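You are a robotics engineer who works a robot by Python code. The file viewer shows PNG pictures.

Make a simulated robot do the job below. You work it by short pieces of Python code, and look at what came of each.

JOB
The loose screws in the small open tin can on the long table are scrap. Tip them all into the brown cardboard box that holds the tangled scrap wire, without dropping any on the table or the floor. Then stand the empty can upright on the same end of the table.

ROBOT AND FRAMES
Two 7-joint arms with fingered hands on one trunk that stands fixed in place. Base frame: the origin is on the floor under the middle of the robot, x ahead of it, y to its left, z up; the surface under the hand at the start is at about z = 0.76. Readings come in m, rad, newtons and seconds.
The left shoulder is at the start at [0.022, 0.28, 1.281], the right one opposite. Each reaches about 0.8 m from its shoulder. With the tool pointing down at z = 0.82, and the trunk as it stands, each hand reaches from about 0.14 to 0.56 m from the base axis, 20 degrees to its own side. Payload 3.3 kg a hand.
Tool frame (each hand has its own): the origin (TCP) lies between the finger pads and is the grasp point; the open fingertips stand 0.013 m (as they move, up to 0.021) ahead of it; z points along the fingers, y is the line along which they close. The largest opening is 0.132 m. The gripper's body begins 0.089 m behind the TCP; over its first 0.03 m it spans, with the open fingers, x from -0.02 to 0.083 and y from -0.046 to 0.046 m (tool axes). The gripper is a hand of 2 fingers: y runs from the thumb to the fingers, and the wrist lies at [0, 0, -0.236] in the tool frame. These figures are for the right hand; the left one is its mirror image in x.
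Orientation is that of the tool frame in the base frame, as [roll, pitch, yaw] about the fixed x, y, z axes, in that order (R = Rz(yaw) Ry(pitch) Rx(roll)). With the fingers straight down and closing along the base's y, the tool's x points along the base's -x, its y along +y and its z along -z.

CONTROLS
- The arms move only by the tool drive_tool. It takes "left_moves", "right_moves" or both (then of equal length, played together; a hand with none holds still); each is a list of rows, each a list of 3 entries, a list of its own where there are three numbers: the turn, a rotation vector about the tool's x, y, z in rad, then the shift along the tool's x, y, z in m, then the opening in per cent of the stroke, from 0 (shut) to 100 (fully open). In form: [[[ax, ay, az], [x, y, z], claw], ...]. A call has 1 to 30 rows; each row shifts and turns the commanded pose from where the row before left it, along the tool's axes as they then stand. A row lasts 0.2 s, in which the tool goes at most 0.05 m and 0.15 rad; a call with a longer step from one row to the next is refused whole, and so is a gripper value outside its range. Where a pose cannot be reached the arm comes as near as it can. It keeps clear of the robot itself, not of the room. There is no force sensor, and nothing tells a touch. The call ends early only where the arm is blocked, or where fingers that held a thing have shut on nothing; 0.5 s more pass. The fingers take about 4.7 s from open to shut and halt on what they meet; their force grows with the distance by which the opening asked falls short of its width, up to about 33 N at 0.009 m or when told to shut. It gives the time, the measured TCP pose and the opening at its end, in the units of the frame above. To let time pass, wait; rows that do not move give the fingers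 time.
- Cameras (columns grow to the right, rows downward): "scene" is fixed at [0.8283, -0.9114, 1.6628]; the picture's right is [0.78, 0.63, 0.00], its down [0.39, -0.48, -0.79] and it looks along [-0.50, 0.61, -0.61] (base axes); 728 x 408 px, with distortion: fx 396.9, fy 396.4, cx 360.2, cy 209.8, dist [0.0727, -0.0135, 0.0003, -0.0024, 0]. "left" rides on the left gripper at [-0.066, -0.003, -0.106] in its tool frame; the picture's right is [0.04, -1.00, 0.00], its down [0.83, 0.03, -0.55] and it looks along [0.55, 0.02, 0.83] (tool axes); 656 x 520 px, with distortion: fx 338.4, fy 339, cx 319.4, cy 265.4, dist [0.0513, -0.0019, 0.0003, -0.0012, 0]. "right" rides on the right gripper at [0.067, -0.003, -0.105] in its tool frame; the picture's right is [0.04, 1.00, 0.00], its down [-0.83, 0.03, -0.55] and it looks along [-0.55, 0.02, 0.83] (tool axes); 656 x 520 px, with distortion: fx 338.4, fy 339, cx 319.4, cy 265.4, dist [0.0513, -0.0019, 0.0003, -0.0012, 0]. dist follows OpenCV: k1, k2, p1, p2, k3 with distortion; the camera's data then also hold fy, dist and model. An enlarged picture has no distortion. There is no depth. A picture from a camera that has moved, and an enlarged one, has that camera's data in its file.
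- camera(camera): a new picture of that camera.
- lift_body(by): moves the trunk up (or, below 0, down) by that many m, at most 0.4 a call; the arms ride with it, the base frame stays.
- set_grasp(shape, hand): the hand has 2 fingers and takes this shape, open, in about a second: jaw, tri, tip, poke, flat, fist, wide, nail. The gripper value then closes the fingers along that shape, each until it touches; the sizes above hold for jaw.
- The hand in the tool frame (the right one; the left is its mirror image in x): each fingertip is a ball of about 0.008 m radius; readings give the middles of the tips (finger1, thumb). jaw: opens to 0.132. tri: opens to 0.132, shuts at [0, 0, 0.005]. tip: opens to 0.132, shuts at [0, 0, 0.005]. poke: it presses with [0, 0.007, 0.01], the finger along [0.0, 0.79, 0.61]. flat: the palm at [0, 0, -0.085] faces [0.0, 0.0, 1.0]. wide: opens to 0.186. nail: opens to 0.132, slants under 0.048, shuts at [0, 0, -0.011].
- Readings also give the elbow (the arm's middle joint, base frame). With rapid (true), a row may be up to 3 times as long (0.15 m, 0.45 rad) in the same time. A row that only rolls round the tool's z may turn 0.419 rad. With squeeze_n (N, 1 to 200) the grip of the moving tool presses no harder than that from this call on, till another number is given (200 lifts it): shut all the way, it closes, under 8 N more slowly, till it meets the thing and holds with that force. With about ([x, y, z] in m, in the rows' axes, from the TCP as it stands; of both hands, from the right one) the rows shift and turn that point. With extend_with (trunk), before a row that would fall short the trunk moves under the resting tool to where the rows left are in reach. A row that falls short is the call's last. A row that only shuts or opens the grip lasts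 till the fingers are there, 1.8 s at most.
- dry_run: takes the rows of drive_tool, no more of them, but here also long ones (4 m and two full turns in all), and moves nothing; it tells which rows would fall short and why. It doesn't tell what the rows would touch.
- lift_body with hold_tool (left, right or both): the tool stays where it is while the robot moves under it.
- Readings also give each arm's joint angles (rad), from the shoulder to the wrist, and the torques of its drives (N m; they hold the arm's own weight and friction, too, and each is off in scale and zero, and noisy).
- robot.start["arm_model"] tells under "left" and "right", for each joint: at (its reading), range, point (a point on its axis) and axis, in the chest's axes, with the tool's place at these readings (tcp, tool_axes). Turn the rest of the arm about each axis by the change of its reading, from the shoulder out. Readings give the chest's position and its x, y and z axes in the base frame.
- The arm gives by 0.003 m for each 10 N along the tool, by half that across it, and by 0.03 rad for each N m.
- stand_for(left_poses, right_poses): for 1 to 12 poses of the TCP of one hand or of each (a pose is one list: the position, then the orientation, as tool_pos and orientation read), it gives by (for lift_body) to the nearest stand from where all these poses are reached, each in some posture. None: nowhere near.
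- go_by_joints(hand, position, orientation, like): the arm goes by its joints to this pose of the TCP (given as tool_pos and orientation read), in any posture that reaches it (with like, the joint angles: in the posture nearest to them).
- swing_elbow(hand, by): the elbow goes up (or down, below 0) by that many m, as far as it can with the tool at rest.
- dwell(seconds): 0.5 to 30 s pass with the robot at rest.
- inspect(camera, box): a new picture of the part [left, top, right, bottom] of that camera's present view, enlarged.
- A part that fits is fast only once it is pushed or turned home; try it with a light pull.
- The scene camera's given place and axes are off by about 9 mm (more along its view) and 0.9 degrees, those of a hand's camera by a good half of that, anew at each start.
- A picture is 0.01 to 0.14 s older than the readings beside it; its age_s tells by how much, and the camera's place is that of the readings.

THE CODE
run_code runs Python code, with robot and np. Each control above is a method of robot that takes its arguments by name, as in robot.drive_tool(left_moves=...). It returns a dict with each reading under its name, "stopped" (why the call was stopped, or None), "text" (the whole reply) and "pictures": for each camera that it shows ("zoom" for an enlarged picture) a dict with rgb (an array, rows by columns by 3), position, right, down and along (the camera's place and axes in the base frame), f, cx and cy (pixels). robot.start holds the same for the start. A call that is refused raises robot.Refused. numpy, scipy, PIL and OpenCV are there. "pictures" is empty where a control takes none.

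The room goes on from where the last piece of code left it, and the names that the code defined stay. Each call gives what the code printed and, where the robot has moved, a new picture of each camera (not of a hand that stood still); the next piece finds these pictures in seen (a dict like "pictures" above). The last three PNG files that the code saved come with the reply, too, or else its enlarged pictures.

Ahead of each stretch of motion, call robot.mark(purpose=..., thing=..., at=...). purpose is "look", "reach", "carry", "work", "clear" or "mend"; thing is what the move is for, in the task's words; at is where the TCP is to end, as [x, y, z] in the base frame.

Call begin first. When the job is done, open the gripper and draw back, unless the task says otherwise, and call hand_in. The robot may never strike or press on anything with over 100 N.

Request:
begin()

```text
The code runs in /workdir/runs/start0.
time: 0.0
left_tool_pos: [0.2842, -0.0113, 1.357]
left_orientation: [-3.141, -0.004, 3.142]
left_gripper_width: 0.1317
left_shape: jaw
left_fingertips: [[-0.0001, 0.0741, 0.0051], [-0.0004, -0.0747, 0.005]]
left_joint angles: [2.946, -0.302, -2.29, 1.127, -0.452, 1.66, -1.131]
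left_joint torques: [7.87, 5.58, 0.24, -4.61, 0.05, 0.04, 0.06]
left_elbow: [0.0965, 0.1734, 1.5454]
right_tool_pos: [0.294, -0.3694, 1.2237]
right_orientation: [3.14, -0.002, -3.14]
right_gripper_width: 0.1318
right_shape: jaw
right_fingertips: [[-0.0005, 0.0742, 0.0049], [-0.0003, -0.0745, 0.0054]]
right_joint angles: [-0.124, 2.515, 0.496, 2.002, -1.25, 0.92, 0.909]
right_joint torques: [5.3, 5.22, 3.35, -3.72, -0.01, 0.07, 0.01]
right_elbow: [0.0771, -0.4396, 1.5207]
trunk travel left (down, up): [-0.562, 0.198]
chest position: [0.0051, -0.0024, 1.2809]
chest axes: [[0.9999, 0.0002, -0.0111], [-0.0002, 1.0, 0.0019], [0.0111, -0.0019, 0.9999]]
at 0 s; pictures: scene, right, left
```

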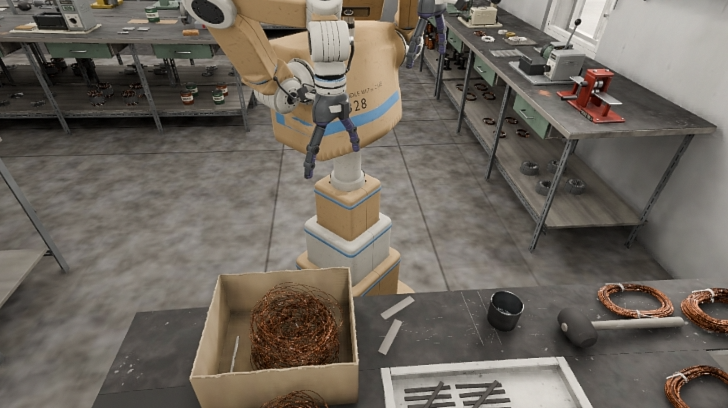

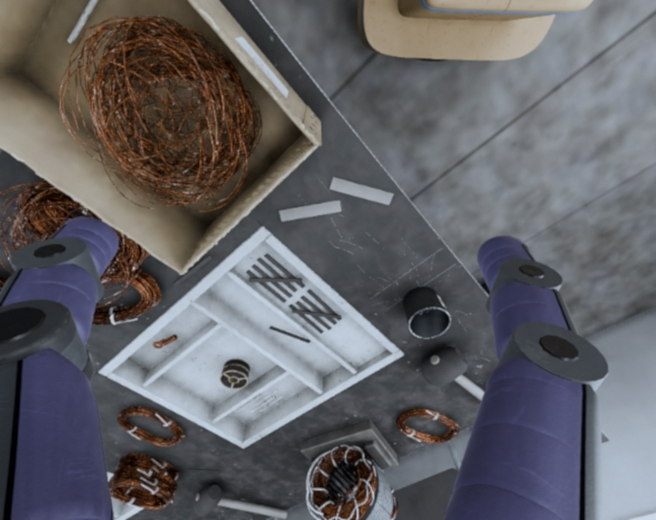

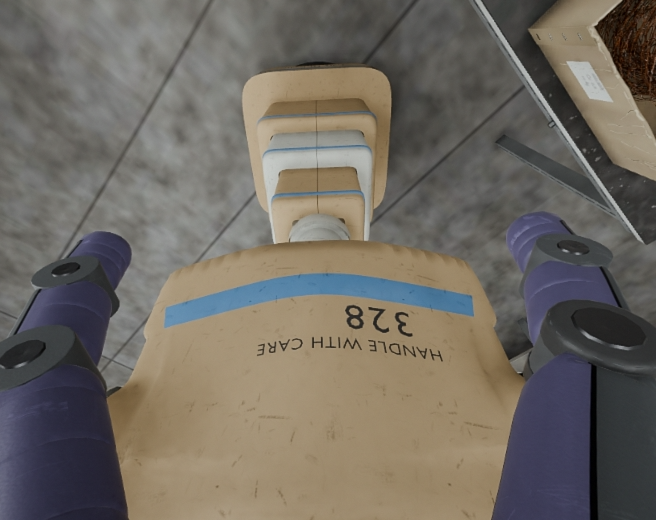

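```python
import numpy as np, cv2
from PIL import Image
S=robot.start
print(S.keys())
for k,p in S['pictures'].items():
    print(k,{a:b for a,b in p.items() if a!='rgb'})
print(S['arm_model'])
a=robot.inspect(camera='scene',box=[460,270,560,345])
b=robot.inspect(camera='right',box=[380,270,480,360])
c=robot.inspect(camera='scene',box=[160,230,420,408])
for r in (a,b,c):
    p=r['pictures']['zoom'];print(p['rgb'].shape,{a:b for a,b in p.items() if a!='rgb'})
```

```text
dict_keys(['stopped', 'text', 'time', 'left_tool_pos', 'left_orientation', 'left_gripper_width', 'left_shape', 'left_fingertips', 'left_joint angles', 'left_joint torques', 'left_elbow', 'right_tool_pos', 'right_orientation', 'right_gripper_width', 'right_shape', 'right_fingertips', 'right_joint angles', 'right_joint torques', 'right_elbow', 'trunk travel left (down, up)', 'chest position', 'chest axes', 'pictures', 'arm_model'])
scene {'position': array([ 0.8283, -0.9114,  1.6628]), 'right': array([0.7754, 0.6315, 0.    ]), 'down': array([ 0.3875, -0.4758, -0.7896]), 'along': array([-0.4986,  0.6123, -0.6136]), 'f': 396.9, 'cx': 360.2, 'cy': 209.8, 'fy': 396.4, 'dist': array([ 0.0727, -0.0135,  0.0003, -0.0024,  0.    ]), 'model': 'radial', 'age_s': 0.119}
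right {'position': array([ 0.2287, -0.373 ,  1.3281]), 'right': array([-0.0409,  0.9992,  0.0012]), 'down': array([0.8332, 0.0334, 0.552 ]), 'along': array([ 0.5515,  0.0236, -0.8338]), 'f': 338.4, 'cx': 319.4, 'cy': 265.4, 'fy': 339.0, 'dist': array([ 0.0513, -0.0019,  0.0003, -0.0012,  0.    ]), 'model': 'radial', 'age_s': 0.036}
left {'position': array([ 0.3503, -0.015 ,  1.4617]), 'right': array([-0.0397, -0.9992, -0.0026]), 'down': array([-0.8317,  0.0315,  0.5543]), 'along': array([-0.5537,  0.0242, -0.8323]), 'f': 338.4, 'cx': 319.4, 'cy': 265.4, 'fy': 339.0, 'dist': array([ 0.0513, -0.0019,  0.0003, -0.0012,  0.    ]), 'model': 'radial', 'age_s': 0.049}
{'left': {'at': [2.94559, -0.30247, -2.28987, 1.12818, -0.45187, 1.65928, -1.1308], 'range': [[-1.15192, 2.96706], [-0.40143, 2.56563], [-2.56563, 2.56563], [0.03491, 2.51327], [-1.46608, 1.46608], [-2.00713, 2.00713], [-3.00197, 3.00197]], 'point': [[0.0171, 0.2166, 0.0005], [0.0171, 0.2826, 0.0004], [0.0332, 0.2568, 0.0823], [0.0877, 0.176, 0.2636], [0.2087, 0.0234, 0.3094], [0.2724, -0.0066, 0.3165], [0.273, -0.0067, 0.2615]], 'axis': [[0.0, -1.0, 0.0019], [-0.9813, 0.0004, 0.1926], [-0.1838, 0.2961, -0.9373], [0.7761, 0.6288, 0.0465], [0.0922, -0.0403, -0.9949], [0.4259, 0.9047, 0.0028], [-0.0123, 0.0027, 0.9999]], 'slides': [False, False, False, False, False, False, False], 'tcp': [0.2753, -0.0072, 0.0802], 'tool_axes': [[-0.9999, 0.0, -0.0123], [0.0, 1.0, -0.0027], [0.0123, -0.0027, -0.9999]]}, 'right': {'at': [-0.12322, 2.51467, 0.49567, 2.00259, -1.25018, 0.92014, 0.91019], 'range': [[-1.15192, 2.96706], [-0.40143, 2.56563], [-2.56563, 2.56563], [0.03491, 2.51327], [-1.46608, 1.46608], [-2.00713, 2.00713], [-3.00197, 3.00197]], 'point': [[0.0171, -0.2117, 0.0013], [0.0171, -0.2778, 0.0014], [0.0257, -0.3289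, 0.0718], [0.0712, -0.4373, 0.2407], [0.2395, -0.33, 0.2273], [0.2845, -0.3646, 0.185], [0.2852, -0.3647, 0.13]], 'axis': [[0.0, -1.0, 0.0019], [-0.9927, 0.0002, 0.1206], [0.0977, -0.5852, 0.805], [-0.4099, 0.7135, 0.5683], [0.4683, -0.3701, 0.8023], [0.6138, 0.7895, 0.006], [0.0124, -0.0021, -0.9999]], 'slides': [False, False, False, False, False, False, False], 'tcp': [0.2874, -0.3651, -0.0513], 'tool_axes': [[-0.9999, 0.0002, -0.0124], [0.0002, 1.0, -0.0021], [0.0124, -0.0021, -0.9999]]}}
(409, 728, 3) {'position': array([ 0.8283, -0.9114,  1.6628]), 'right': array([0.7754, 0.6315, 0.    ]), 'down': array([ 0.3875, -0.4758, -0.7896]), 'along': array([-0.4986,  0.6123, -0.6136]), 'f': 2176.2, 'cx': -446.9, 'cy': -325.1, 'age_s': 0.119}
(521, 656, 3) {'position': array([ 0.2287, -0.373 ,  1.3281]), 'right': array([-0.0409,  0.9992,  0.0012]), 'down': array([0.8332, 0.0334, 0.552 ]), 'along': array([ 0.5515,  0.0236, -0.8338]), 'f': 1972.7, 'cx': -311.8, 'cy': -26.5, 'age_s': 0.036}
(409, 728, 3) {'position': array([ 0.8283, -0.9114,  1.6628]), 'right': array([0.7754, 0.6315, 0.    ]), 'down': array([ 0.3875, -0.4758, -0.7896]), 'along': array([-0.4986,  0.6123, -0.6136]), 'f': 926.0, 'cx': 523.0, 'cy': -46.2, 'age_s': 0.119}
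at 0 s; pictures: 002_zoom.png, 003_zoom.png, 004_zoom.png
```

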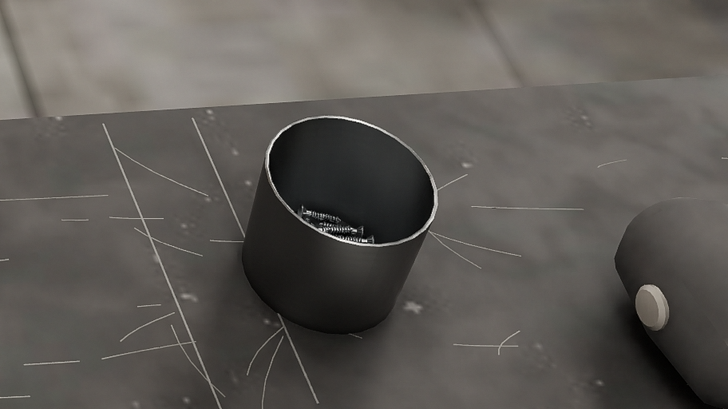

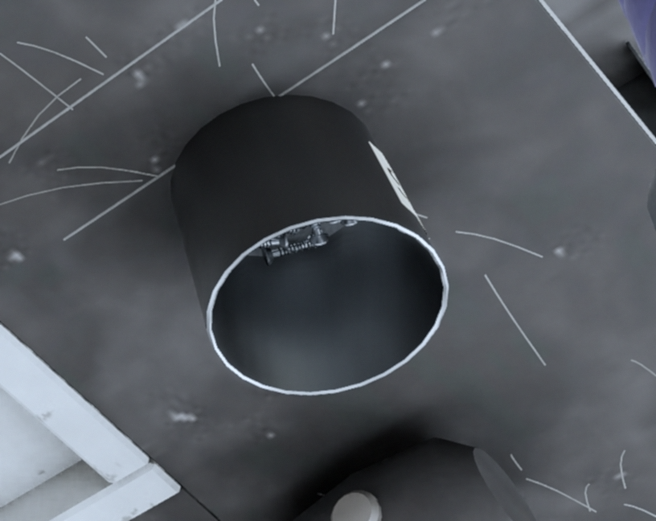

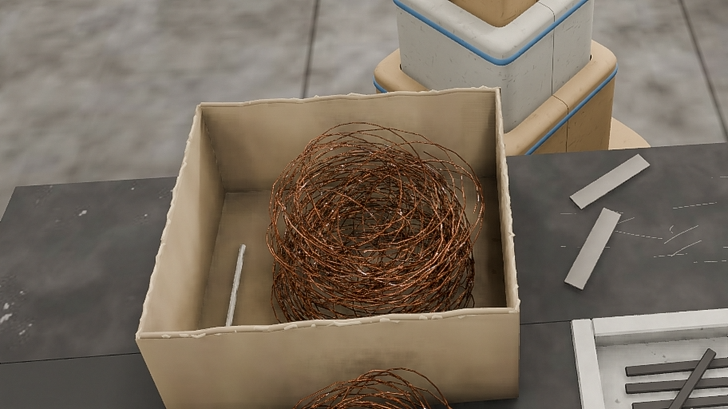

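```python
from scipy.spatial.transform import Rotation as Rot
from scipy.optimize import least_squares
Za,Zb,Zc=[r['pictures']['zoom'] for r in (a,b,c)]
SC=S['pictures']['scene'];RC=S['pictures']['right'];LC=S['pictures']['left']
def ray(p,u,v):
    fx=p['f'];fy=p.get('fy',fx)
    if 'dist' in p and p['dist'] is not None:
        K=np.array([[fx,0,p['cx']],[0,fy,p['cy']],[0,0,1.]])
        x,y=cv2.undistortPoints(np.array([[[u,v]]],float),K,np.array(p['dist'],float))[0,0]
    else:
        x,y=(u-p['cx'])/fx,(v-p['cy'])/fy
    d=x*np.array(p['right'])+y*np.array(p['down'])+np.array(p['along'])
    return np.array(p['position'],float),d/np.linalg.norm(d)
def proj(p,X):
    X=np.atleast_2d(X)-np.array(p['position'])
    x=X@np.array(p['right']);y=X@np.array(p['down']);z=X@np.array(p['along'])
    x=x/z;y=y/z
    if 'dist' in p and p['dist'] is not None:
        k1,k2,p1,p2,k3=p['dist'];r2=x*x+y*y;f=1+k1*r2+k2*r2*r2+k3*r2**3
        x,y=x*f+2*p1*x*y+p2*(r2+2*x*x),y*f+p1*(r2+2*y*y)+2*p2*x*y
    return np.stack([p['cx']+p['f']*x,p['cy']+p.get('fy',p['f'])*y],-1)
def onz(p,u,v,z):
    o,d=ray(p,u,v);return o+d*(z-o[2])/d[2]
def tri(*obs):
    A=np.zeros((3,3));B=np.zeros(3);rs=[]
    for p,u,v in obs:
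        o,d=ray(p,u,v);M=np.eye(3)-np.outer(d,d);A+=M;B+=M@o;rs.append((o,M))
    X=np.linalg.solve(A,B)
    return X.round(4),[round(float(np.linalg.norm(M@(X-o))),4) for o,M in rs]
print('can rim',tri((Za,351,180),(Zb,328,305)))
print('box corner nearR (scene 350,267)',tri((Zc,499,88),(RC,320,123)))
print('box corner (scene 357,363)',tri((Zc,519,308),(RC,182,272)))
print('tray corner',tri((SC,381,368),(RC,263,227)))
print('tray corner2',tri((SC,564,357),(RC,403,354)))
print('scratch',tri((Za,430,232),(Zb,175,166)))
print('strip1',tri((Zc,610,181),(RC,361,191)))
print('strip2',tri((Zc,593,249),(RC,310,211)))
for n,p in (('sc',SC),('rc',RC),('lc',LC)):
    Image.fromarray(p['rgb']).resize((p['rgb'].shape[1]*2,p['rgb'].shape[0]*2),Image.LANCZOS).save(n+'.png')
```

```text
can rim (array([ 0.6964, -0.1302,  0.816 ]), [0.0014, 0.0014])
box corner nearR (scene 350,267) (array([ 0.3239, -0.3576,  0.8813]), [0.014, 0.014])
box corner (scene 357,363) (array([ 0.5323, -0.5625,  0.9057]), [0.0058, 0.0058])
tray corner (array([ 0.5274, -0.4646,  0.7548]), [0.0026, 0.0026])
tray corner2 (array([ 0.8608, -0.1423,  0.7511]), [0.0016, 0.0016])
scratch (array([ 0.7174, -0.1381,  0.7617]), [0.0406, 0.0406])
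strip1 (array([ 0.4522, -0.2859,  0.7479]), [0.0033, 0.0033])
strip2 (array([ 0.4932, -0.3771,  0.7496]), [0.0024, 0.0024])
at 0 s; pictures: sc.png, rc.png, lc.png
```

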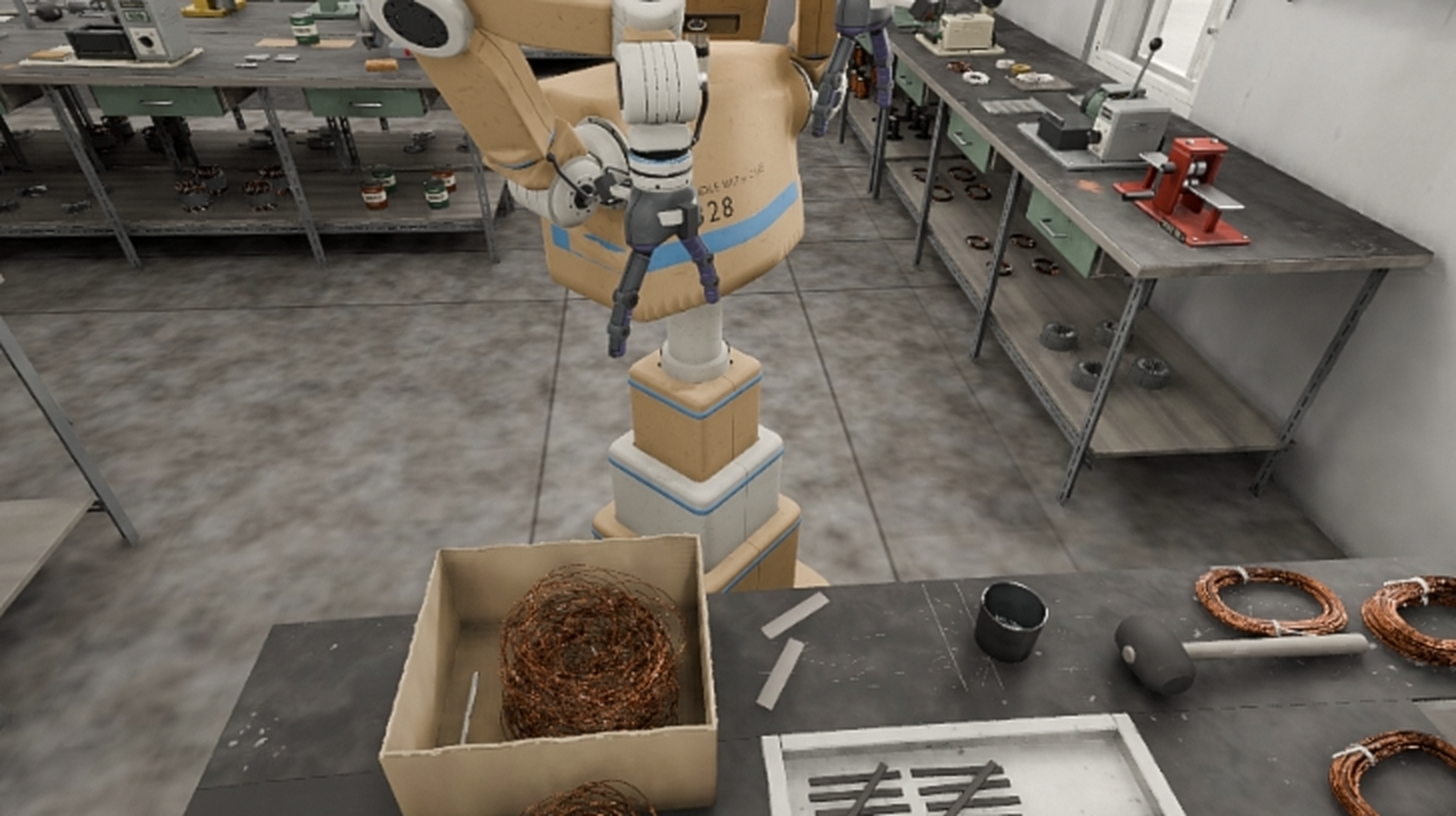

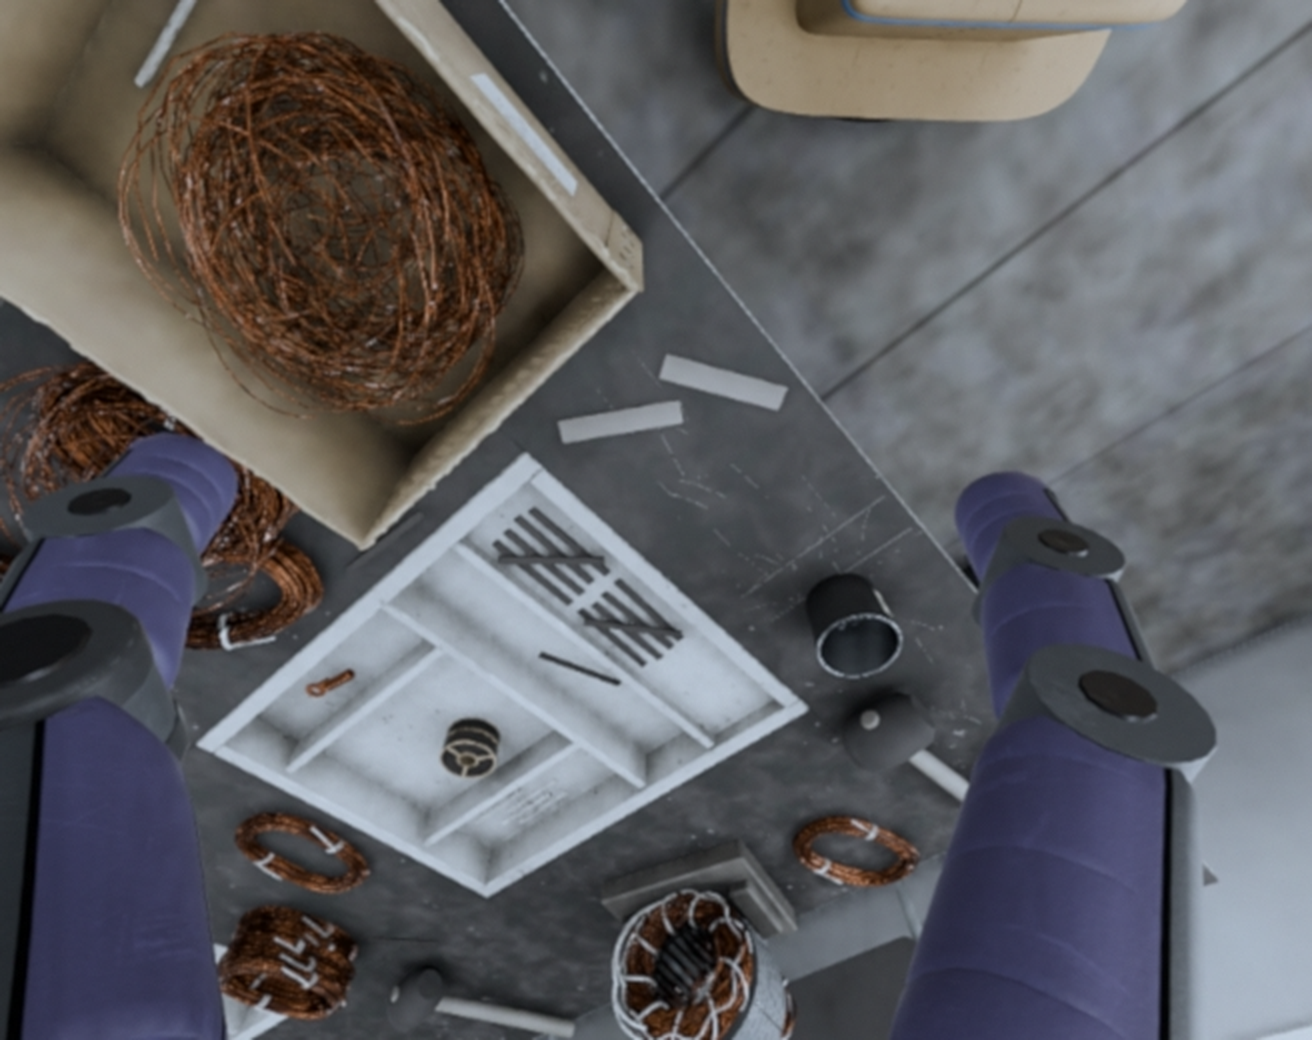

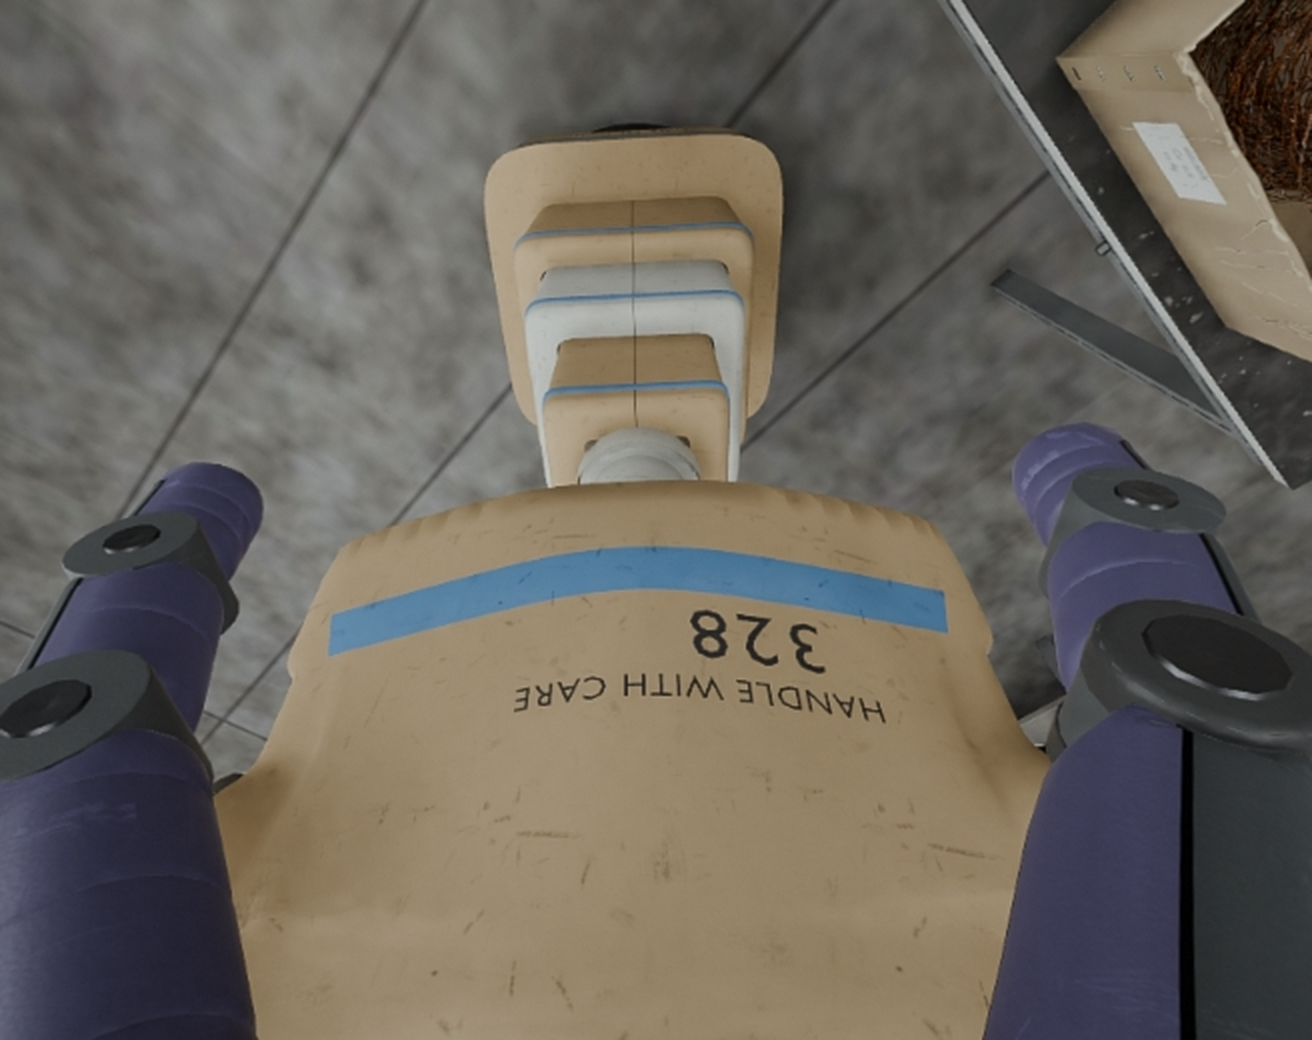

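```python
def rimpts(p,thr,box):
    g=p['rgb'].astype(float).mean(2)
    m=np.zeros_like(g,bool);m[box[1]:box[3],box[0]:box[2]]=True
    return np.argwhere((g>thr)&m)[:,::-1]
ptsA=np.array([(266,164),(274,139),(300,121),(330,117),(370,125),(405,146),(430,175),(437,200),(430,222),(405,241),(372,245),(335,238),(300,219),(275,191)],float)
ptsB=np.array([(208,320),(216,285),(246,252),(290,228),(340,218),(390,224),(428,247),(446,283),(440,320),(410,357),(360,386),(305,393),(255,383),(220,355)],float)
for z in (0.81,0.82,0.83):
  for p,pts in ((Za,ptsA),(Zb,ptsB)):
    P=np.array([onz(p,u,v,z) for u,v in pts])[:,:2]
    r=least_squares(lambda x:np.linalg.norm(P-x[:2],axis=1)-x[2],[*P.mean(0),0.04])
    print(z,r.x.round(4),np.abs(r.fun).max().round(4))
# bottom
for z in (0.74,0.75,0.76):
  for p,pts in ((Za,[(243,262),(250,285),(278,313),(320,331),(350,333),(380,323),(394,305)]),(Zb,[(171,185),(178,157),(205,124),(245,102),(285,95),(325,101),(357,120),(369,140)])):
    P=np.array([onz(p,u,v,z) for u,v in pts])[:,:2]
    r=least_squares(lambda x:np.linalg.norm(P-x[:2],axis=1)-x[2],[*P.mean(0),0.04])
    print('bot',z,r.x.round(4),np.abs(r.fun).max().round(4))
print('corner A',tri((Zc,499,88),(RC,320,145),(LC,592,26)))
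print('corner A bottom',tri((RC,321,122),(LC,529,30)))
print('corner B',tri((Zc,519,308),(RC,182,274)))
for u,v in ((499,88),(519,308),(137,335),(198,104)):
    print(onz(Zc,u,v,0.905).round(3))
print('wire',tri((Zc,375,215),(RC,162,118)))
print('stick end',tri((Zc,243,246),(RC,97,0)))
print('table edge',[onz(SC,u,v,0.75).round(3) for u,v in ((137,312),(420,291),(660,279),(93,407))],[onz(RC,u,v,0.75).round(3) for u,v in ((250,0),(410,199),(487,293))])
print('mallet',tri((Za,652,307),(Zb,356,515)),onz(SC,578,328,0.78).round(3),onz(SC,682,322,0.78).round(3))
d=robot.inspect(camera='right',box=[0,0,330,280]);Zd=d['pictures']['zoom']
e=robot.inspect(camera='left',box=[480,0,656,200]);Ze=e['pictures']['zoom']
f=robot.inspect(camera='scene',box=[230,270,360,380]);Zf=f['pictures']['zoom']
```

```text
0.81 [ 0.6949 -0.1262  0.0398] 0.0006
0.81 [ 0.7048 -0.126   0.0419] 0.0009
0.82 [ 0.6965 -0.1354  0.0394] 0.0006
0.82 [ 0.6956 -0.1308  0.0411] 0.0009
0.83 [ 0.6981 -0.1446  0.0389] 0.0006
0.83 [ 0.6864 -0.1356  0.0403] 0.0009
bot 0.74 [ 0.6951 -0.1275  0.0384] 0.0005
bot 0.74 [ 0.7012 -0.1289  0.0382] 0.0002
bot 0.75 [ 0.6965 -0.136   0.038 ] 0.0005
bot 0.75 [ 0.6931 -0.1331  0.0375] 0.0002
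bot 0.76 [ 0.698  -0.1445  0.0376] 0.0005
bot 0.76 [ 0.6851 -0.1372  0.0369] 0.0002
corner A (array([ 0.3399, -0.3655,  0.9032]), [0.007, 0.0051, 0.003])
corner A bottom (array([ 0.338 , -0.3652,  0.7514]), [0.0, 0.0])
corner B (array([ 0.5338, -0.5628,  0.9079]), [0.0048, 0.0048])
[ 0.347 -0.363  0.905]
[ 0.536 -0.558  0.905]
[ 0.294 -0.788  0.905]
[ 0.105 -0.591  0.905]
wire (array([ 0.3295, -0.5581,  0.8644]), [0.011, 0.011])
stick end (array([ 0.211 , -0.6395,  0.7942]), [0.0024, 0.0024])
table edge [array([-0.1  , -0.745,  0.75 ]), array([ 0.471, -0.193,  0.75 ]), array([0.993, 0.304, 0.75 ]), array([ 0.079, -0.93 ,  0.75 ])] [array([ 0.195, -0.465,  0.75 ]), array([ 0.461, -0.199,  0.75 ]), array([0.667, 0.005, 0.75 ])]
mallet (array([ 0.8349, -0.0816,  0.7856]), [0.0035, 0.0035]) [ 0.861 -0.061  0.78 ] [1.055 0.129 0.78 ]
at 0 s; pictures: 005_zoom.png, 006_zoom.png, 007_zoom.png
```

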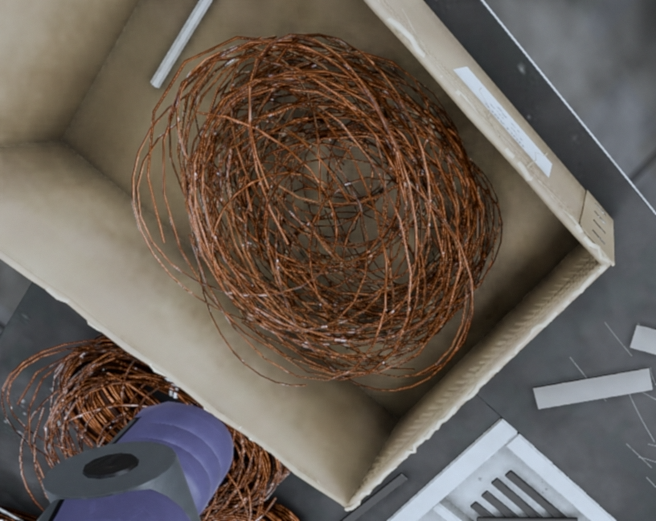

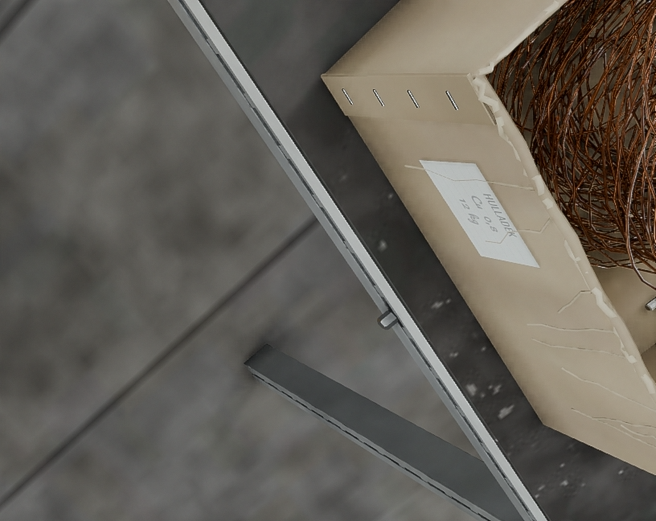

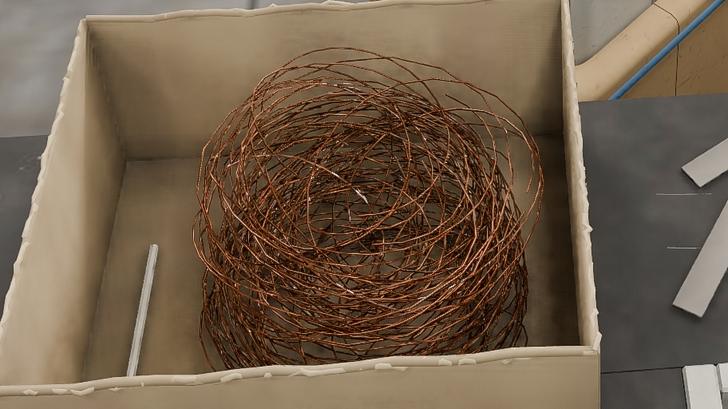

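```python
A=np.array([0.341,-0.365]);U=np.array([-0.727,-0.686]);U/=np.linalg.norm(U);V=np.array([-U[1],U[0]]);print(V)
def ortho(p,z,n=400):
    us=np.linspace(0.37,-0.03,n);vs=np.linspace(-0.06,0.34,n)
    uu,vv=np.meshgrid(us,vs)
    X=np.concatenate([A+uu[...,None]*U+vv[...,None]*V,np.full((n,n,1),z)],-1).reshape(-1,3)
    px=proj(p,X).reshape(n,n,2).astype(np.float32)
    return cv2.remap(p['rgb'],px[...,0],px[...,1],cv2.INTER_LINEAR)
im=np.vstack([np.hstack([ortho(p,z) for z in (0.755,0.85,0.88,0.905)]) for p in (Zf,Zd)])
Image.fromarray(im).save('o.png')

AM=S['arm_model']['right']
def fk_all(q,M=AM):
    R=np.eye(3);t=np.zeros(3);pts=[]
    for i in range(7):
        p=np.array(M['point'][i]);ax=np.array(M['axis'][i]);ax=ax/np.linalg.norm(ax)
        pts.append(R@p+t)
        Ri=Rot.from_rotvec(ax*(q[i]-M['at'][i])).as_matrix()
        t=t+R@(p-Ri@p);R=R@Ri
    return R@np.array(M['tcp'])+t,R@np.array(M['tool_axes']).T,np.array(pts)
CP=np.array(S['chest position']);CA=np.array(S['chest axes']).T
def fk(q,dz=0,M=AM):
    p,R,pts=fk_all(q,M);c=CP+[0,0,dz]
    return c+CA@p,CA@R,c+pts@CA.T
print(fk(S['right_joint angles']))
def Rtool(az,pitch,roll=0):
    az,pitch,roll=np.radians([az,pitch,roll])
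    z=np.array([np.cos(az)*np.cos(pitch),np.sin(az)*np.cos(pitch),-np.sin(pitch)])
    x=np.array([np.cos(az)*np.sin(pitch),np.sin(az)*np.sin(pitch),np.cos(pitch)])
    return np.stack([x,np.cross(z,x),z],1)@Rot.from_rotvec([0,0,roll]).as_matrix()
def rpy(R): return Rot.from_matrix(R).as_euler('xyz')
lo,hi=np.array(AM['range']).T
def ik(p,R,q0,dz=0,w=0.003):
    def f(q):
        pp,RR,_=fk(q,dz)
        return np.concatenate([pp-p,0.3*Rot.from_matrix(RR@R.T).as_rotvec(),w*(q-q0)])
    r=least_squares(f,np.clip(q0,lo+0.031,hi-0.031),bounds=(lo+0.03,hi-0.03))
    return r.x,np.linalg.norm(r.fun[:6])
rng=np.random.default_rng(0)
def sols(p,R,dz,n=25):
    out=[]
    for i in range(n):
        q,e=ik(np.array(p),R,rng.uniform(lo,hi),dz,0.001)
        if e<0.002: out.append(q)
    return sorted(out,key=lambda q:q[1])
for dz in (-0.15,-0.25):
    print('dz',dz)
    for q in sols([0.696,-0.132,0.79],Rtool(5,20),dz,16): print(q.round(2),fk(q,dz)[2][3].round(2))
```

```text
[ 0.68630032 -0.72731827]
(array([ 0.29216705, -0.36727015,  1.2256954 ]), array([[-9.99936830e-01, -1.32624965e-03,  1.31165473e-03],
       [-1.27943277e-03,  1.00000317e+00, -2.51352886e-04],
       [-1.31052364e-03, -2.57360510e-04, -9.99941613e-01]]), array([[ 0.02225506, -0.21409905,  1.28160783],
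       [ 0.02226937, -0.28019924,  1.28158223],
       [ 0.03171716, -0.33140789,  1.35179206],
       [ 0.07924121, -0.44005596,  1.51996806],
       [ 0.24735492, -0.33270275,  1.50487144],
       [ 0.29188746, -0.36720696,  1.4620049 ],
       [ 0.29197754, -0.36720527,  1.40700245]]))
dz -0.15
[ 0.67 -0.22 -0.17  0.79  0.2  -0.24  1.52] [ 0.22 -0.21  0.93]
[ 1.38 -0.04 -2.54  0.8  -0.06 -0.64 -2.16] [ 0.3  -0.25  1.05]
[ 1.33  0.03 -2.34  0.8   0.01 -0.65 -2.41] [ 0.3  -0.27  1.04]
[ 1.29  0.06 -2.24  0.8   0.05 -0.65 -2.53] [ 0.3  -0.28  1.03]
[ 1.15  0.13 -1.88  0.79  0.17 -0.61 -2.97] [ 0.28 -0.29  1.  ]
[ 1.15  0.13 -1.88  0.79  0.17 -0.61 -2.97] [ 0.28 -0.29  1.  ]
[ 1.15  0.13 -1.88  0.79  0.17 -0.61 -2.97] [ 0.28 -0.29  1.  ]
dz -0.25
[ 0.66 -0.37  0.03  1.17  0.25 -0.56  1.17] [ 0.21 -0.18  0.83]
[ 0.66 -0.37  0.03  1.17  0.25 -0.56  1.17] [ 0.21 -0.18  0.83]
[ 0.66 -0.37  0.03  1.17  0.25 -0.56  1.17] [ 0.21 -0.18  0.83]
[ 0.66 -0.37  0.03  1.17  0.25 -0.56  1.17] [ 0.21 -0.18  0.83]
[ 0.67 -0.22 -0.21  1.17  0.27 -0.61  1.45] [ 0.22 -0.21  0.82]
[ 1.06  0.27 -1.26  1.18  0.08 -0.79  2.75] [ 0.28 -0.33  0.9 ]
[ 1.09  0.28 -1.32  1.18  0.07 -0.79  2.82] [ 0.28 -0.33  0.9 ]
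[ 1.13  0.29 -1.38  1.18  0.05 -0.79  2.89] [ 0.28 -0.34  0.91]
[ 1.33  0.29 -1.73  1.18 -0.06 -0.79 -2.97] [ 0.3  -0.34  0.96]
[ 1.33  0.29 -1.73  1.18 -0.06 -0.79 -2.97] [ 0.3  -0.34  0.96]
at 0 s; pictures: o.png
```

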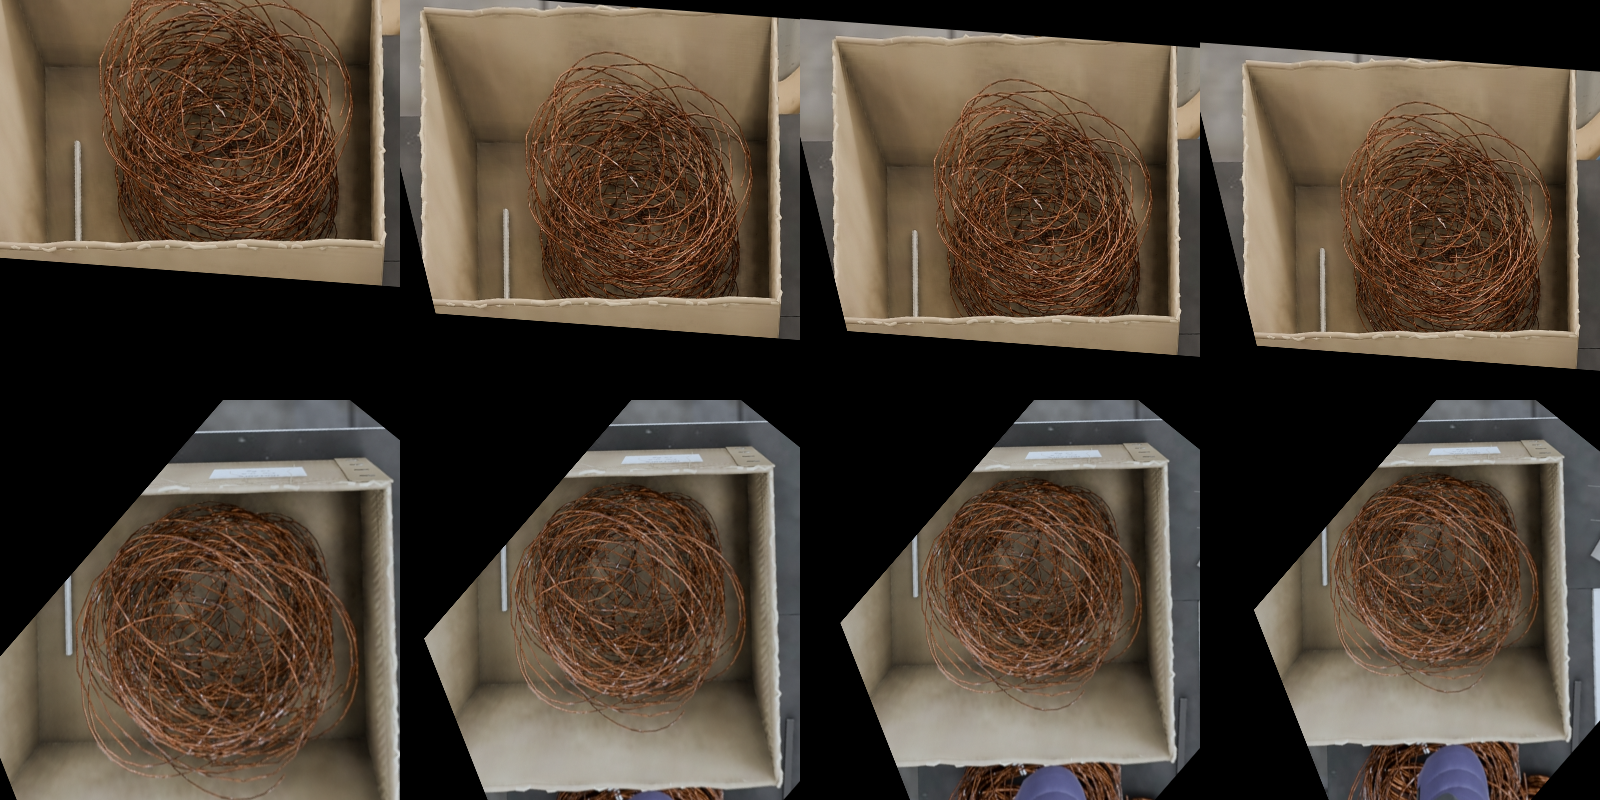

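```python
np.set_printoptions(suppress=True,linewidth=160)
q0=np.array(S['right_joint angles'])
def ikfix(p,R,dz,q3,q0):
    def f(q):
        pp,RR,_=fk(q,dz)
        return np.concatenate([pp-p,0.3*Rot.from_matrix(RR@R.T).as_rotvec(),[0.05*(q[2]-q3)]])
    r=least_squares(f,np.clip(q0,lo+0.031,hi-0.031),bounds=(lo+0.03,hi-0.03))
    return r.x,np.linalg.norm(r.fun[:6])
G=np.array([0.70,-0.132,0.79])
for az in (0,10):
  for dz in (-0.17,-0.22):
    for q3 in (-0.3,-0.7,-1.1):
        q,e=ikfix(G,Rtool(az,20),dz,q3,np.array([0.7,0,q3,1,0.2,-0.4,2.]))
        pre=G-0.1*Rtool(az,20)[:,2]
        qp,e2=ikfix(pre,Rtool(az,20),dz,q3,q)
        path=np.array([fk(q0+(qp-q0)*s)[0] for s in np.linspace(0,1,21)])
        dd=(path[-1]-path[0]);dd/=np.linalg.norm(dd);dev=np.linalg.norm(np.cross(path-path[0],dd),axis=1).max()
        print(az,dz,q.round(2),round(e,4),fk(q,dz)[2][3].round(2),'pre',qp.round(2),'dev',dev.round(2),path[10].round(2))
P=np.array([*(A+0.235*U+0.135*V),0.99]);print(P)
for dz in (0,-0.2):
  for az in (-45,-25,-5):
    for q3 in (-0.3,-0.8,-1.3):
        q,e=ikfix(P,Rtool(az,15),dz,q3,np.array([0.,0.5,q3,2,0.2,-0.4,2.]))
        print('pour',dz,az,q.round(2),round(e,4),fk(q,dz)[2][3].round(2))
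print(robot.stand_for(right_poses=[[*G,*rpy(Rtool(5,20))]])['text'])
print(robot.stand_for(right_poses=[[*G,*rpy(Rtool(5,20))],[*P,*rpy(Rtool(-25,20))],[*P,*rpy(Rtool(-25,15,-150))]])['text'])
```

```text
0 -0.17 [ 0.71 -0.23 -0.3   0.78  0.36 -0.3   1.62] 0.0 [ 0.22 -0.2   0.91] pre [ 0.31 -0.3  -0.3   1.51  0.5  -0.57  1.24] dev 0.22 [ 0.54 -0.42  1.19]
0 -0.17 [ 0.77 -0.09 -0.7   0.77  0.39 -0.43  2.02] 0.0 [ 0.24 -0.23  0.92] pre [ 0.44 -0.   -0.7   1.49  0.66 -0.72  1.63] dev 0.22 [ 0.55 -0.44  1.16]
0 -0.17 [ 0.88  0.03 -1.1   0.78  0.36 -0.56  2.45] 0.0 [ 0.25 -0.26  0.93] pre [ 0.65  0.21 -1.1   1.48  0.71 -0.89  2.05] dev 0.23 [ 0.55 -0.46  1.13]
0 -0.22 [ 0.7  -0.23 -0.3   0.99  0.4  -0.49  1.53] 0.0 [ 0.22 -0.2   0.86] pre [ 0.36 -0.35 -0.3   1.62  0.61 -0.69  1.09] dev 0.22 [ 0.54 -0.41  1.21]
0 -0.22 [ 0.78 -0.04 -0.7   0.99  0.39 -0.62  1.97] 0.0 [ 0.24 -0.25  0.87] pre [ 0.5  -0.02 -0.7   1.6   0.74 -0.87  1.51] dev 0.22 [ 0.55 -0.43  1.19]
0 -0.22 [ 0.92  0.12 -1.1   1.01  0.3  -0.74  2.45] 0.0 [ 0.26 -0.29  0.89] pre [ 0.73  0.24 -1.1   1.6   0.73 -1.04  1.99] dev 0.23 [ 0.55 -0.45  1.16]
10 -0.17 [ 0.68 -0.11 -0.3   0.89  0.09 -0.35  1.68] 0.0 [ 0.22 -0.24  0.9 ] pre [ 0.32 -0.05 -0.3   1.6   0.13 -0.69  1.57] dev 0.19 [ 0.52 -0.42  1.15]
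10 -0.17 [ 0.76  0.05 -0.7   0.89  0.14 -0.38  2.1 ] 0.0 [ 0.24 -0.28  0.91] pre [ 0.47  0.25 -0.7   1.59  0.24 -0.73  2.  ] dev 0.19 [ 0.52 -0.43  1.13]
10 -0.17 [ 0.88  0.16 -1.1   0.88  0.17 -0.43  2.5 ] 0.0 [ 0.25 -0.3   0.93] pre [ 0.69  0.44 -1.1   1.59  0.31 -0.79  2.38] dev 0.2 [ 0.51 -0.45  1.11]
10 -0.22 [ 0.68 -0.09 -0.3   1.08  0.08 -0.54  1.68] 0.0 [ 0.22 -0.24  0.85] pre [ 0.37 -0.06 -0.3   1.71  0.15 -0.86  1.55] dev 0.19 [ 0.53 -0.41  1.17]
10 -0.22 [ 0.78  0.11 -0.7   1.08  0.09 -0.56  2.13] 0.0 [ 0.24 -0.29  0.87] pre [ 0.54  0.29 -0.7   1.71  0.18 -0.9   2.06] dev 0.19 [ 0.52 -0.43  1.15]
10 -0.22 [ 0.94  0.24 -1.1   1.08  0.09 -0.59  2.56] 0.0 [ 0.26 -0.33  0.9 ] pre [ 0.8   0.5  -1.1   1.71  0.17 -0.93  2.51] dev 0.2 [ 0.51 -0.45  1.13]
[ 0.26273075 -0.62446854  0.99      ]
pour 0 -45 [-0.88  1.12 -0.29  2.15  1.44 -0.66  2.3 ] 0.0001 [-0.07 -0.54  1.18]
pour 0 -45 [-0.82  1.13 -0.35  2.11  1.44 -0.66  2.33] 0.0082 [-0.06 -0.54  1.17]
pour 0 -45 [-0.76  1.17 -0.44  2.06  1.44 -0.68  2.4 ] 0.019 [-0.05 -0.54  1.17]
pour 0 -25 [-1.12  1.4  -0.41  1.9   1.44 -0.37  2.79] 0.0167 [-0.02 -0.57  1.23]
pour 0 -25 [-1.06  1.43 -0.48  1.87  1.44 -0.38  2.83] 0.0194 [-0.01 -0.57  1.23]
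pour 0 -25 [-0.2   1.63 -1.43  1.92  1.44 -0.47  2.97] 0.0274 [ 0.02 -0.57  1.27]
pour 0 -5 [-1.12  1.44 -0.51  1.64  1.44 -0.04  2.97] 0.0342 [-0.01 -0.57  1.24]
pour 0 -5 [-1.12  1.45 -0.52  1.64  1.44 -0.05  2.97] 0.0343 [-0.01 -0.57  1.24]
pour 0 -5 [-0.16  1.65 -1.56  1.79  1.44 -0.16  2.97] 0.0393 [ 0.02 -0.57  1.28]
pour -0.2 -45 [-0.05  0.66  0.56  2.48  1.44 -1.6   0.73] 0.0417 [ 0.03 -0.47  0.86]
pour -0.2 -45 [-0.16  0.75  0.45  2.48  1.44 -1.51  0.94] 0.0481 [ 0.01 -0.49  0.88]
pour -0.2 -45 [ 0.03  2.19 -1.47  2.48  1.44 -0.87  2.97] 0.0386 [ 0.02 -0.53  1.23]
pour -0.2 -25 [-1.12  0.53  1.31  2.42 -0.37 -0.39  2.93] 0.0344 [-0.19 -0.45  0.97]
pour -0.2 -25 [-1.12  0.52  1.22  2.43 -0.25 -0.43  2.84] 0.0454 [-0.19 -0.45  0.97]
pour -0.2 -25 [ 0.12  2.28 -1.77  2.48  1.44 -0.37  2.97] 0.019 [-0.   -0.52  1.25]
pour -0.2 -5 [-1.12  0.6   1.48  2.09 -0.61  0.24  2.85] 0.0261 [-0.18 -0.47  0.98]
pour -0.2 -5 [-1.12  0.59  1.44  2.09 -0.56  0.23  2.83] 0.0331 [-0.18 -0.47  0.98]
pour -0.2 -5 [ 2.59  2.44 -1.38  2.03 -1.44  0.12  2.79] 0.0008 [-0.09 -0.49  0.91]
by: -0.4
by: -0.4
at 0 s; pictures: scene
```

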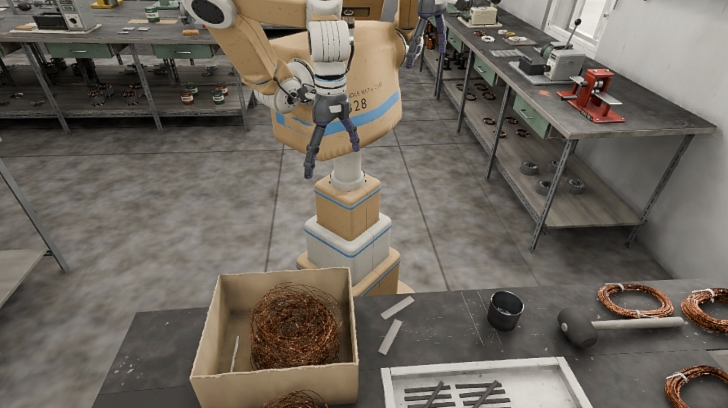

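```python
def ikm(p,R,dz,q0):
    def f(q):
        pp,RR,_=fk(q,dz)
        m=np.minimum(q-lo,hi-q)
        return np.concatenate([pp-p,0.3*Rot.from_matrix(RR@R.T).as_rotvec(),0.01*np.exp(-m/0.3)])
    r=least_squares(f,np.clip(q0,lo+0.031,hi-0.031),bounds=(lo+0.03,hi-0.03))
    q=r.x
    return q,np.linalg.norm(r.fun[:6]),np.minimum(q-lo,hi-q).min()
for (u,v) in ((0.22,0.15),):
 P=np.array([*(A+u*U+v*V),0.99]);print(P)
 for dz in (0.08,0,-0.1,-0.18):
  for az in (-45,-60,-75,-90,-105,-120):
        q,e,m=ikm(P,Rtool(az,18),dz,np.array([0.,0.5,0,2,0.2,-0.4,1.5]))
        print('pour',dz,az,q.round(2),round(e,4),round(m,2),fk(q,dz)[2][3].round(2),fk(q,dz)[2][4].round(2))
```

```text
[ 0.28393503 -0.62508381  0.99      ]
pour 0.08 -45 [-0.6   0.26  0.38  1.92  0.41 -0.37  2.05] 0.0001 0.55 [-0.12 -0.37  1.12] [ 0.07 -0.43  1.06]
pour 0.08 -60 [-0.39  0.2   0.19  1.89  0.85 -0.48  1.79] 0.0001 0.6 [-0.06 -0.34  1.09] [ 0.13 -0.37  1.05]
pour 0.08 -75 [-0.1  -0.02  0.28  1.77  1.05 -0.37  1.5 ] 0.0002 0.39 [ 0.02 -0.28  1.07] [ 0.21 -0.34  1.06]
pour 0.08 -90 [ 0.21 -0.16  0.47  1.56  1.16 -0.15  1.38] 0.0003 0.25 [ 0.1  -0.25  1.08] [ 0.29 -0.33  1.07]
pour 0.08 -105 [ 0.57 -0.22  0.83  1.27  1.17  0.2   1.38] 0.0003 0.18 [ 0.19 -0.24  1.13] [ 0.36 -0.35  1.1 ]
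pour 0.08 -120 [ 0.99 -0.13  1.5   0.94  0.95  0.78  1.34] 0.0004 0.28 [ 0.27 -0.27  1.2 ] [ 0.4  -0.4   1.12]
pour 0 -45 [-0.6   0.21  0.58  2.2   0.21 -0.63  2.02] 0.0002 0.31 [-0.12 -0.36  1.04] [ 0.07 -0.43  1.04]
pour 0 -60 [-0.35  0.16  0.29  2.18  0.9  -0.7   1.49] 0.0002 0.33 [-0.05 -0.34  1.  ] [ 0.14 -0.37  1.04]
pour 0 -75 [ 0.   -0.08  0.36  2.07  1.12 -0.49  1.1 ] 0.0003 0.32 [ 0.05 -0.27  0.99] [ 0.22 -0.34  1.05]
pour 0 -90 [ 0.29 -0.2   0.49  1.87  1.21 -0.21  1.01] 0.0004 0.2 [ 0.13 -0.23  1.01] [ 0.29 -0.33  1.07]
pour 0 -105 [ 0.6  -0.26  0.73  1.59  1.23  0.12  1.07] 0.0004 0.14 [ 0.2  -0.22  1.06] [ 0.36 -0.34  1.09]
pour 0 -120 [ 1.   -0.24  1.23  1.27  1.09  0.59  1.15] 0.0005 0.16 [ 0.27 -0.24  1.13] [ 0.41 -0.38  1.12]
pour -0.1 -45 [-0.53  0.32  0.94  2.45 -0.38 -0.99  2.47] 0.001 0.06 [-0.1  -0.39  0.94] [ 0.06 -0.47  1.04]
pour -0.1 -60 [ 0.14 -0.07  0.58  2.45  1.03 -0.99  0.64] 0.0013 0.06 [ 0.08 -0.28  0.9 ] [ 0.19 -0.37  1.04]
pour -0.1 -75 [ 0.38 -0.2   0.53  2.34  1.21 -0.58  0.43] 0.0009 0.17 [ 0.15 -0.24  0.92] [ 0.24 -0.34  1.07]
pour -0.1 -90 [ 0.55 -0.25  0.54  2.13  1.25 -0.21  0.52] 0.0005 0.15 [ 0.19 -0.22  0.95] [ 0.3  -0.33  1.08]
pour -0.1 -105 [ 0.77 -0.28  0.68  1.85  1.26  0.12  0.69] 0.0005 0.12 [ 0.23 -0.22  0.99] [ 0.35 -0.34  1.09]
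pour -0.1 -120 [ 1.08 -0.27  1.03  1.52  1.17  0.52  0.87] 0.0005 0.13 [ 0.28 -0.22  1.06] [ 0.4  -0.38  1.11]
pour -0.18 -45 [-1.07  0.8   1.08  2.48 -0.19 -1.05  2.97] 0.03 0.03 [-0.14 -0.51  1.  ] [ 0.06 -0.49  1.03]
pour -0.18 -60 [-0.44  0.83  0.72  2.48 -0.1  -1.65  2.64] 0.0198 0.03 [-0.04 -0.51  0.93] [ 0.13 -0.47  1.03]
pour -0.18 -75 [ 0.87 -0.27  0.69  2.45  1.25 -0.55 -0.16] 0.0016 0.06 [ 0.25 -0.22  0.93] [ 0.25 -0.35  1.09]
pour -0.18 -90 [ 0.84 -0.27  0.57  2.23  1.27 -0.16  0.15] 0.0007 0.13 [ 0.25 -0.22  0.93] [ 0.3  -0.33  1.08]
pour -0.18 -105 [ 0.97 -0.28  0.65  1.94  1.26  0.18  0.4 ] 0.0005 0.12 [ 0.27 -0.22  0.96] [ 0.35 -0.34  1.09]
pour -0.18 -120 [ 1.21 -0.27  0.93  1.62  1.19  0.56  0.65] 0.0005 0.13 [ 0.3  -0.22  1.01] [ 0.4  -0.37  1.1 ]
at 0 s; pictures: none, as the robot has not moved
```

```python
Rg=Rtool(8,20)
G=np.array([0.696,-0.132,0.792])+0.005*Rg[:,2]
for dz in (0.17,0.2,0.24,0.3):
    print(dz,robot.stand_for(right_poses=[[*(G+[0,0,dz]),*rpy(Rg)]])['text'])
def rowto(p0,R0,p1,R1,claw):
    return [Rot.from_matrix(R0.T@R1).as_rotvec().tolist(),(R0.T@(np.array(p1)-p0)).tolist(),claw]
p0=np.array(S['right_tool_pos']);R0=Rot.from_euler('xyz',S['right_orientation']).as_matrix()
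print(robot.dry_run(right_moves=[rowto(p0,R0,G+[0,0,0.2],Rg,100)])['text'])
r=robot.inspect(camera='scene',box=[270,70,400,190])
r=robot.inspect(camera='scene',box=[380,0,480,80])
r=robot.inspect(camera='right',box=[405,290,450,330])
```

```text
0.17 by: -0.3
0.2 by: -0.2
0.24 by: -0.2
0.3 by: -0.1
right hand would fall short: row 1 (row 1: joint 1, 2, 7 at its end (1 is at the shoulder); short by 0.15 m and 0.855 rad; another posture of the arm reaches the last pose; with extend_with the robot looks for a place from which the rows are in reach)
right fingertips at the last pose, as now bent (base frame): [[0.715, -0.204, 0.99], [0.695, -0.057, 0.99]]
at 0 s; pictures: scene, 016_zoom.png, 017_zoom.png, 018_zoom.png
```

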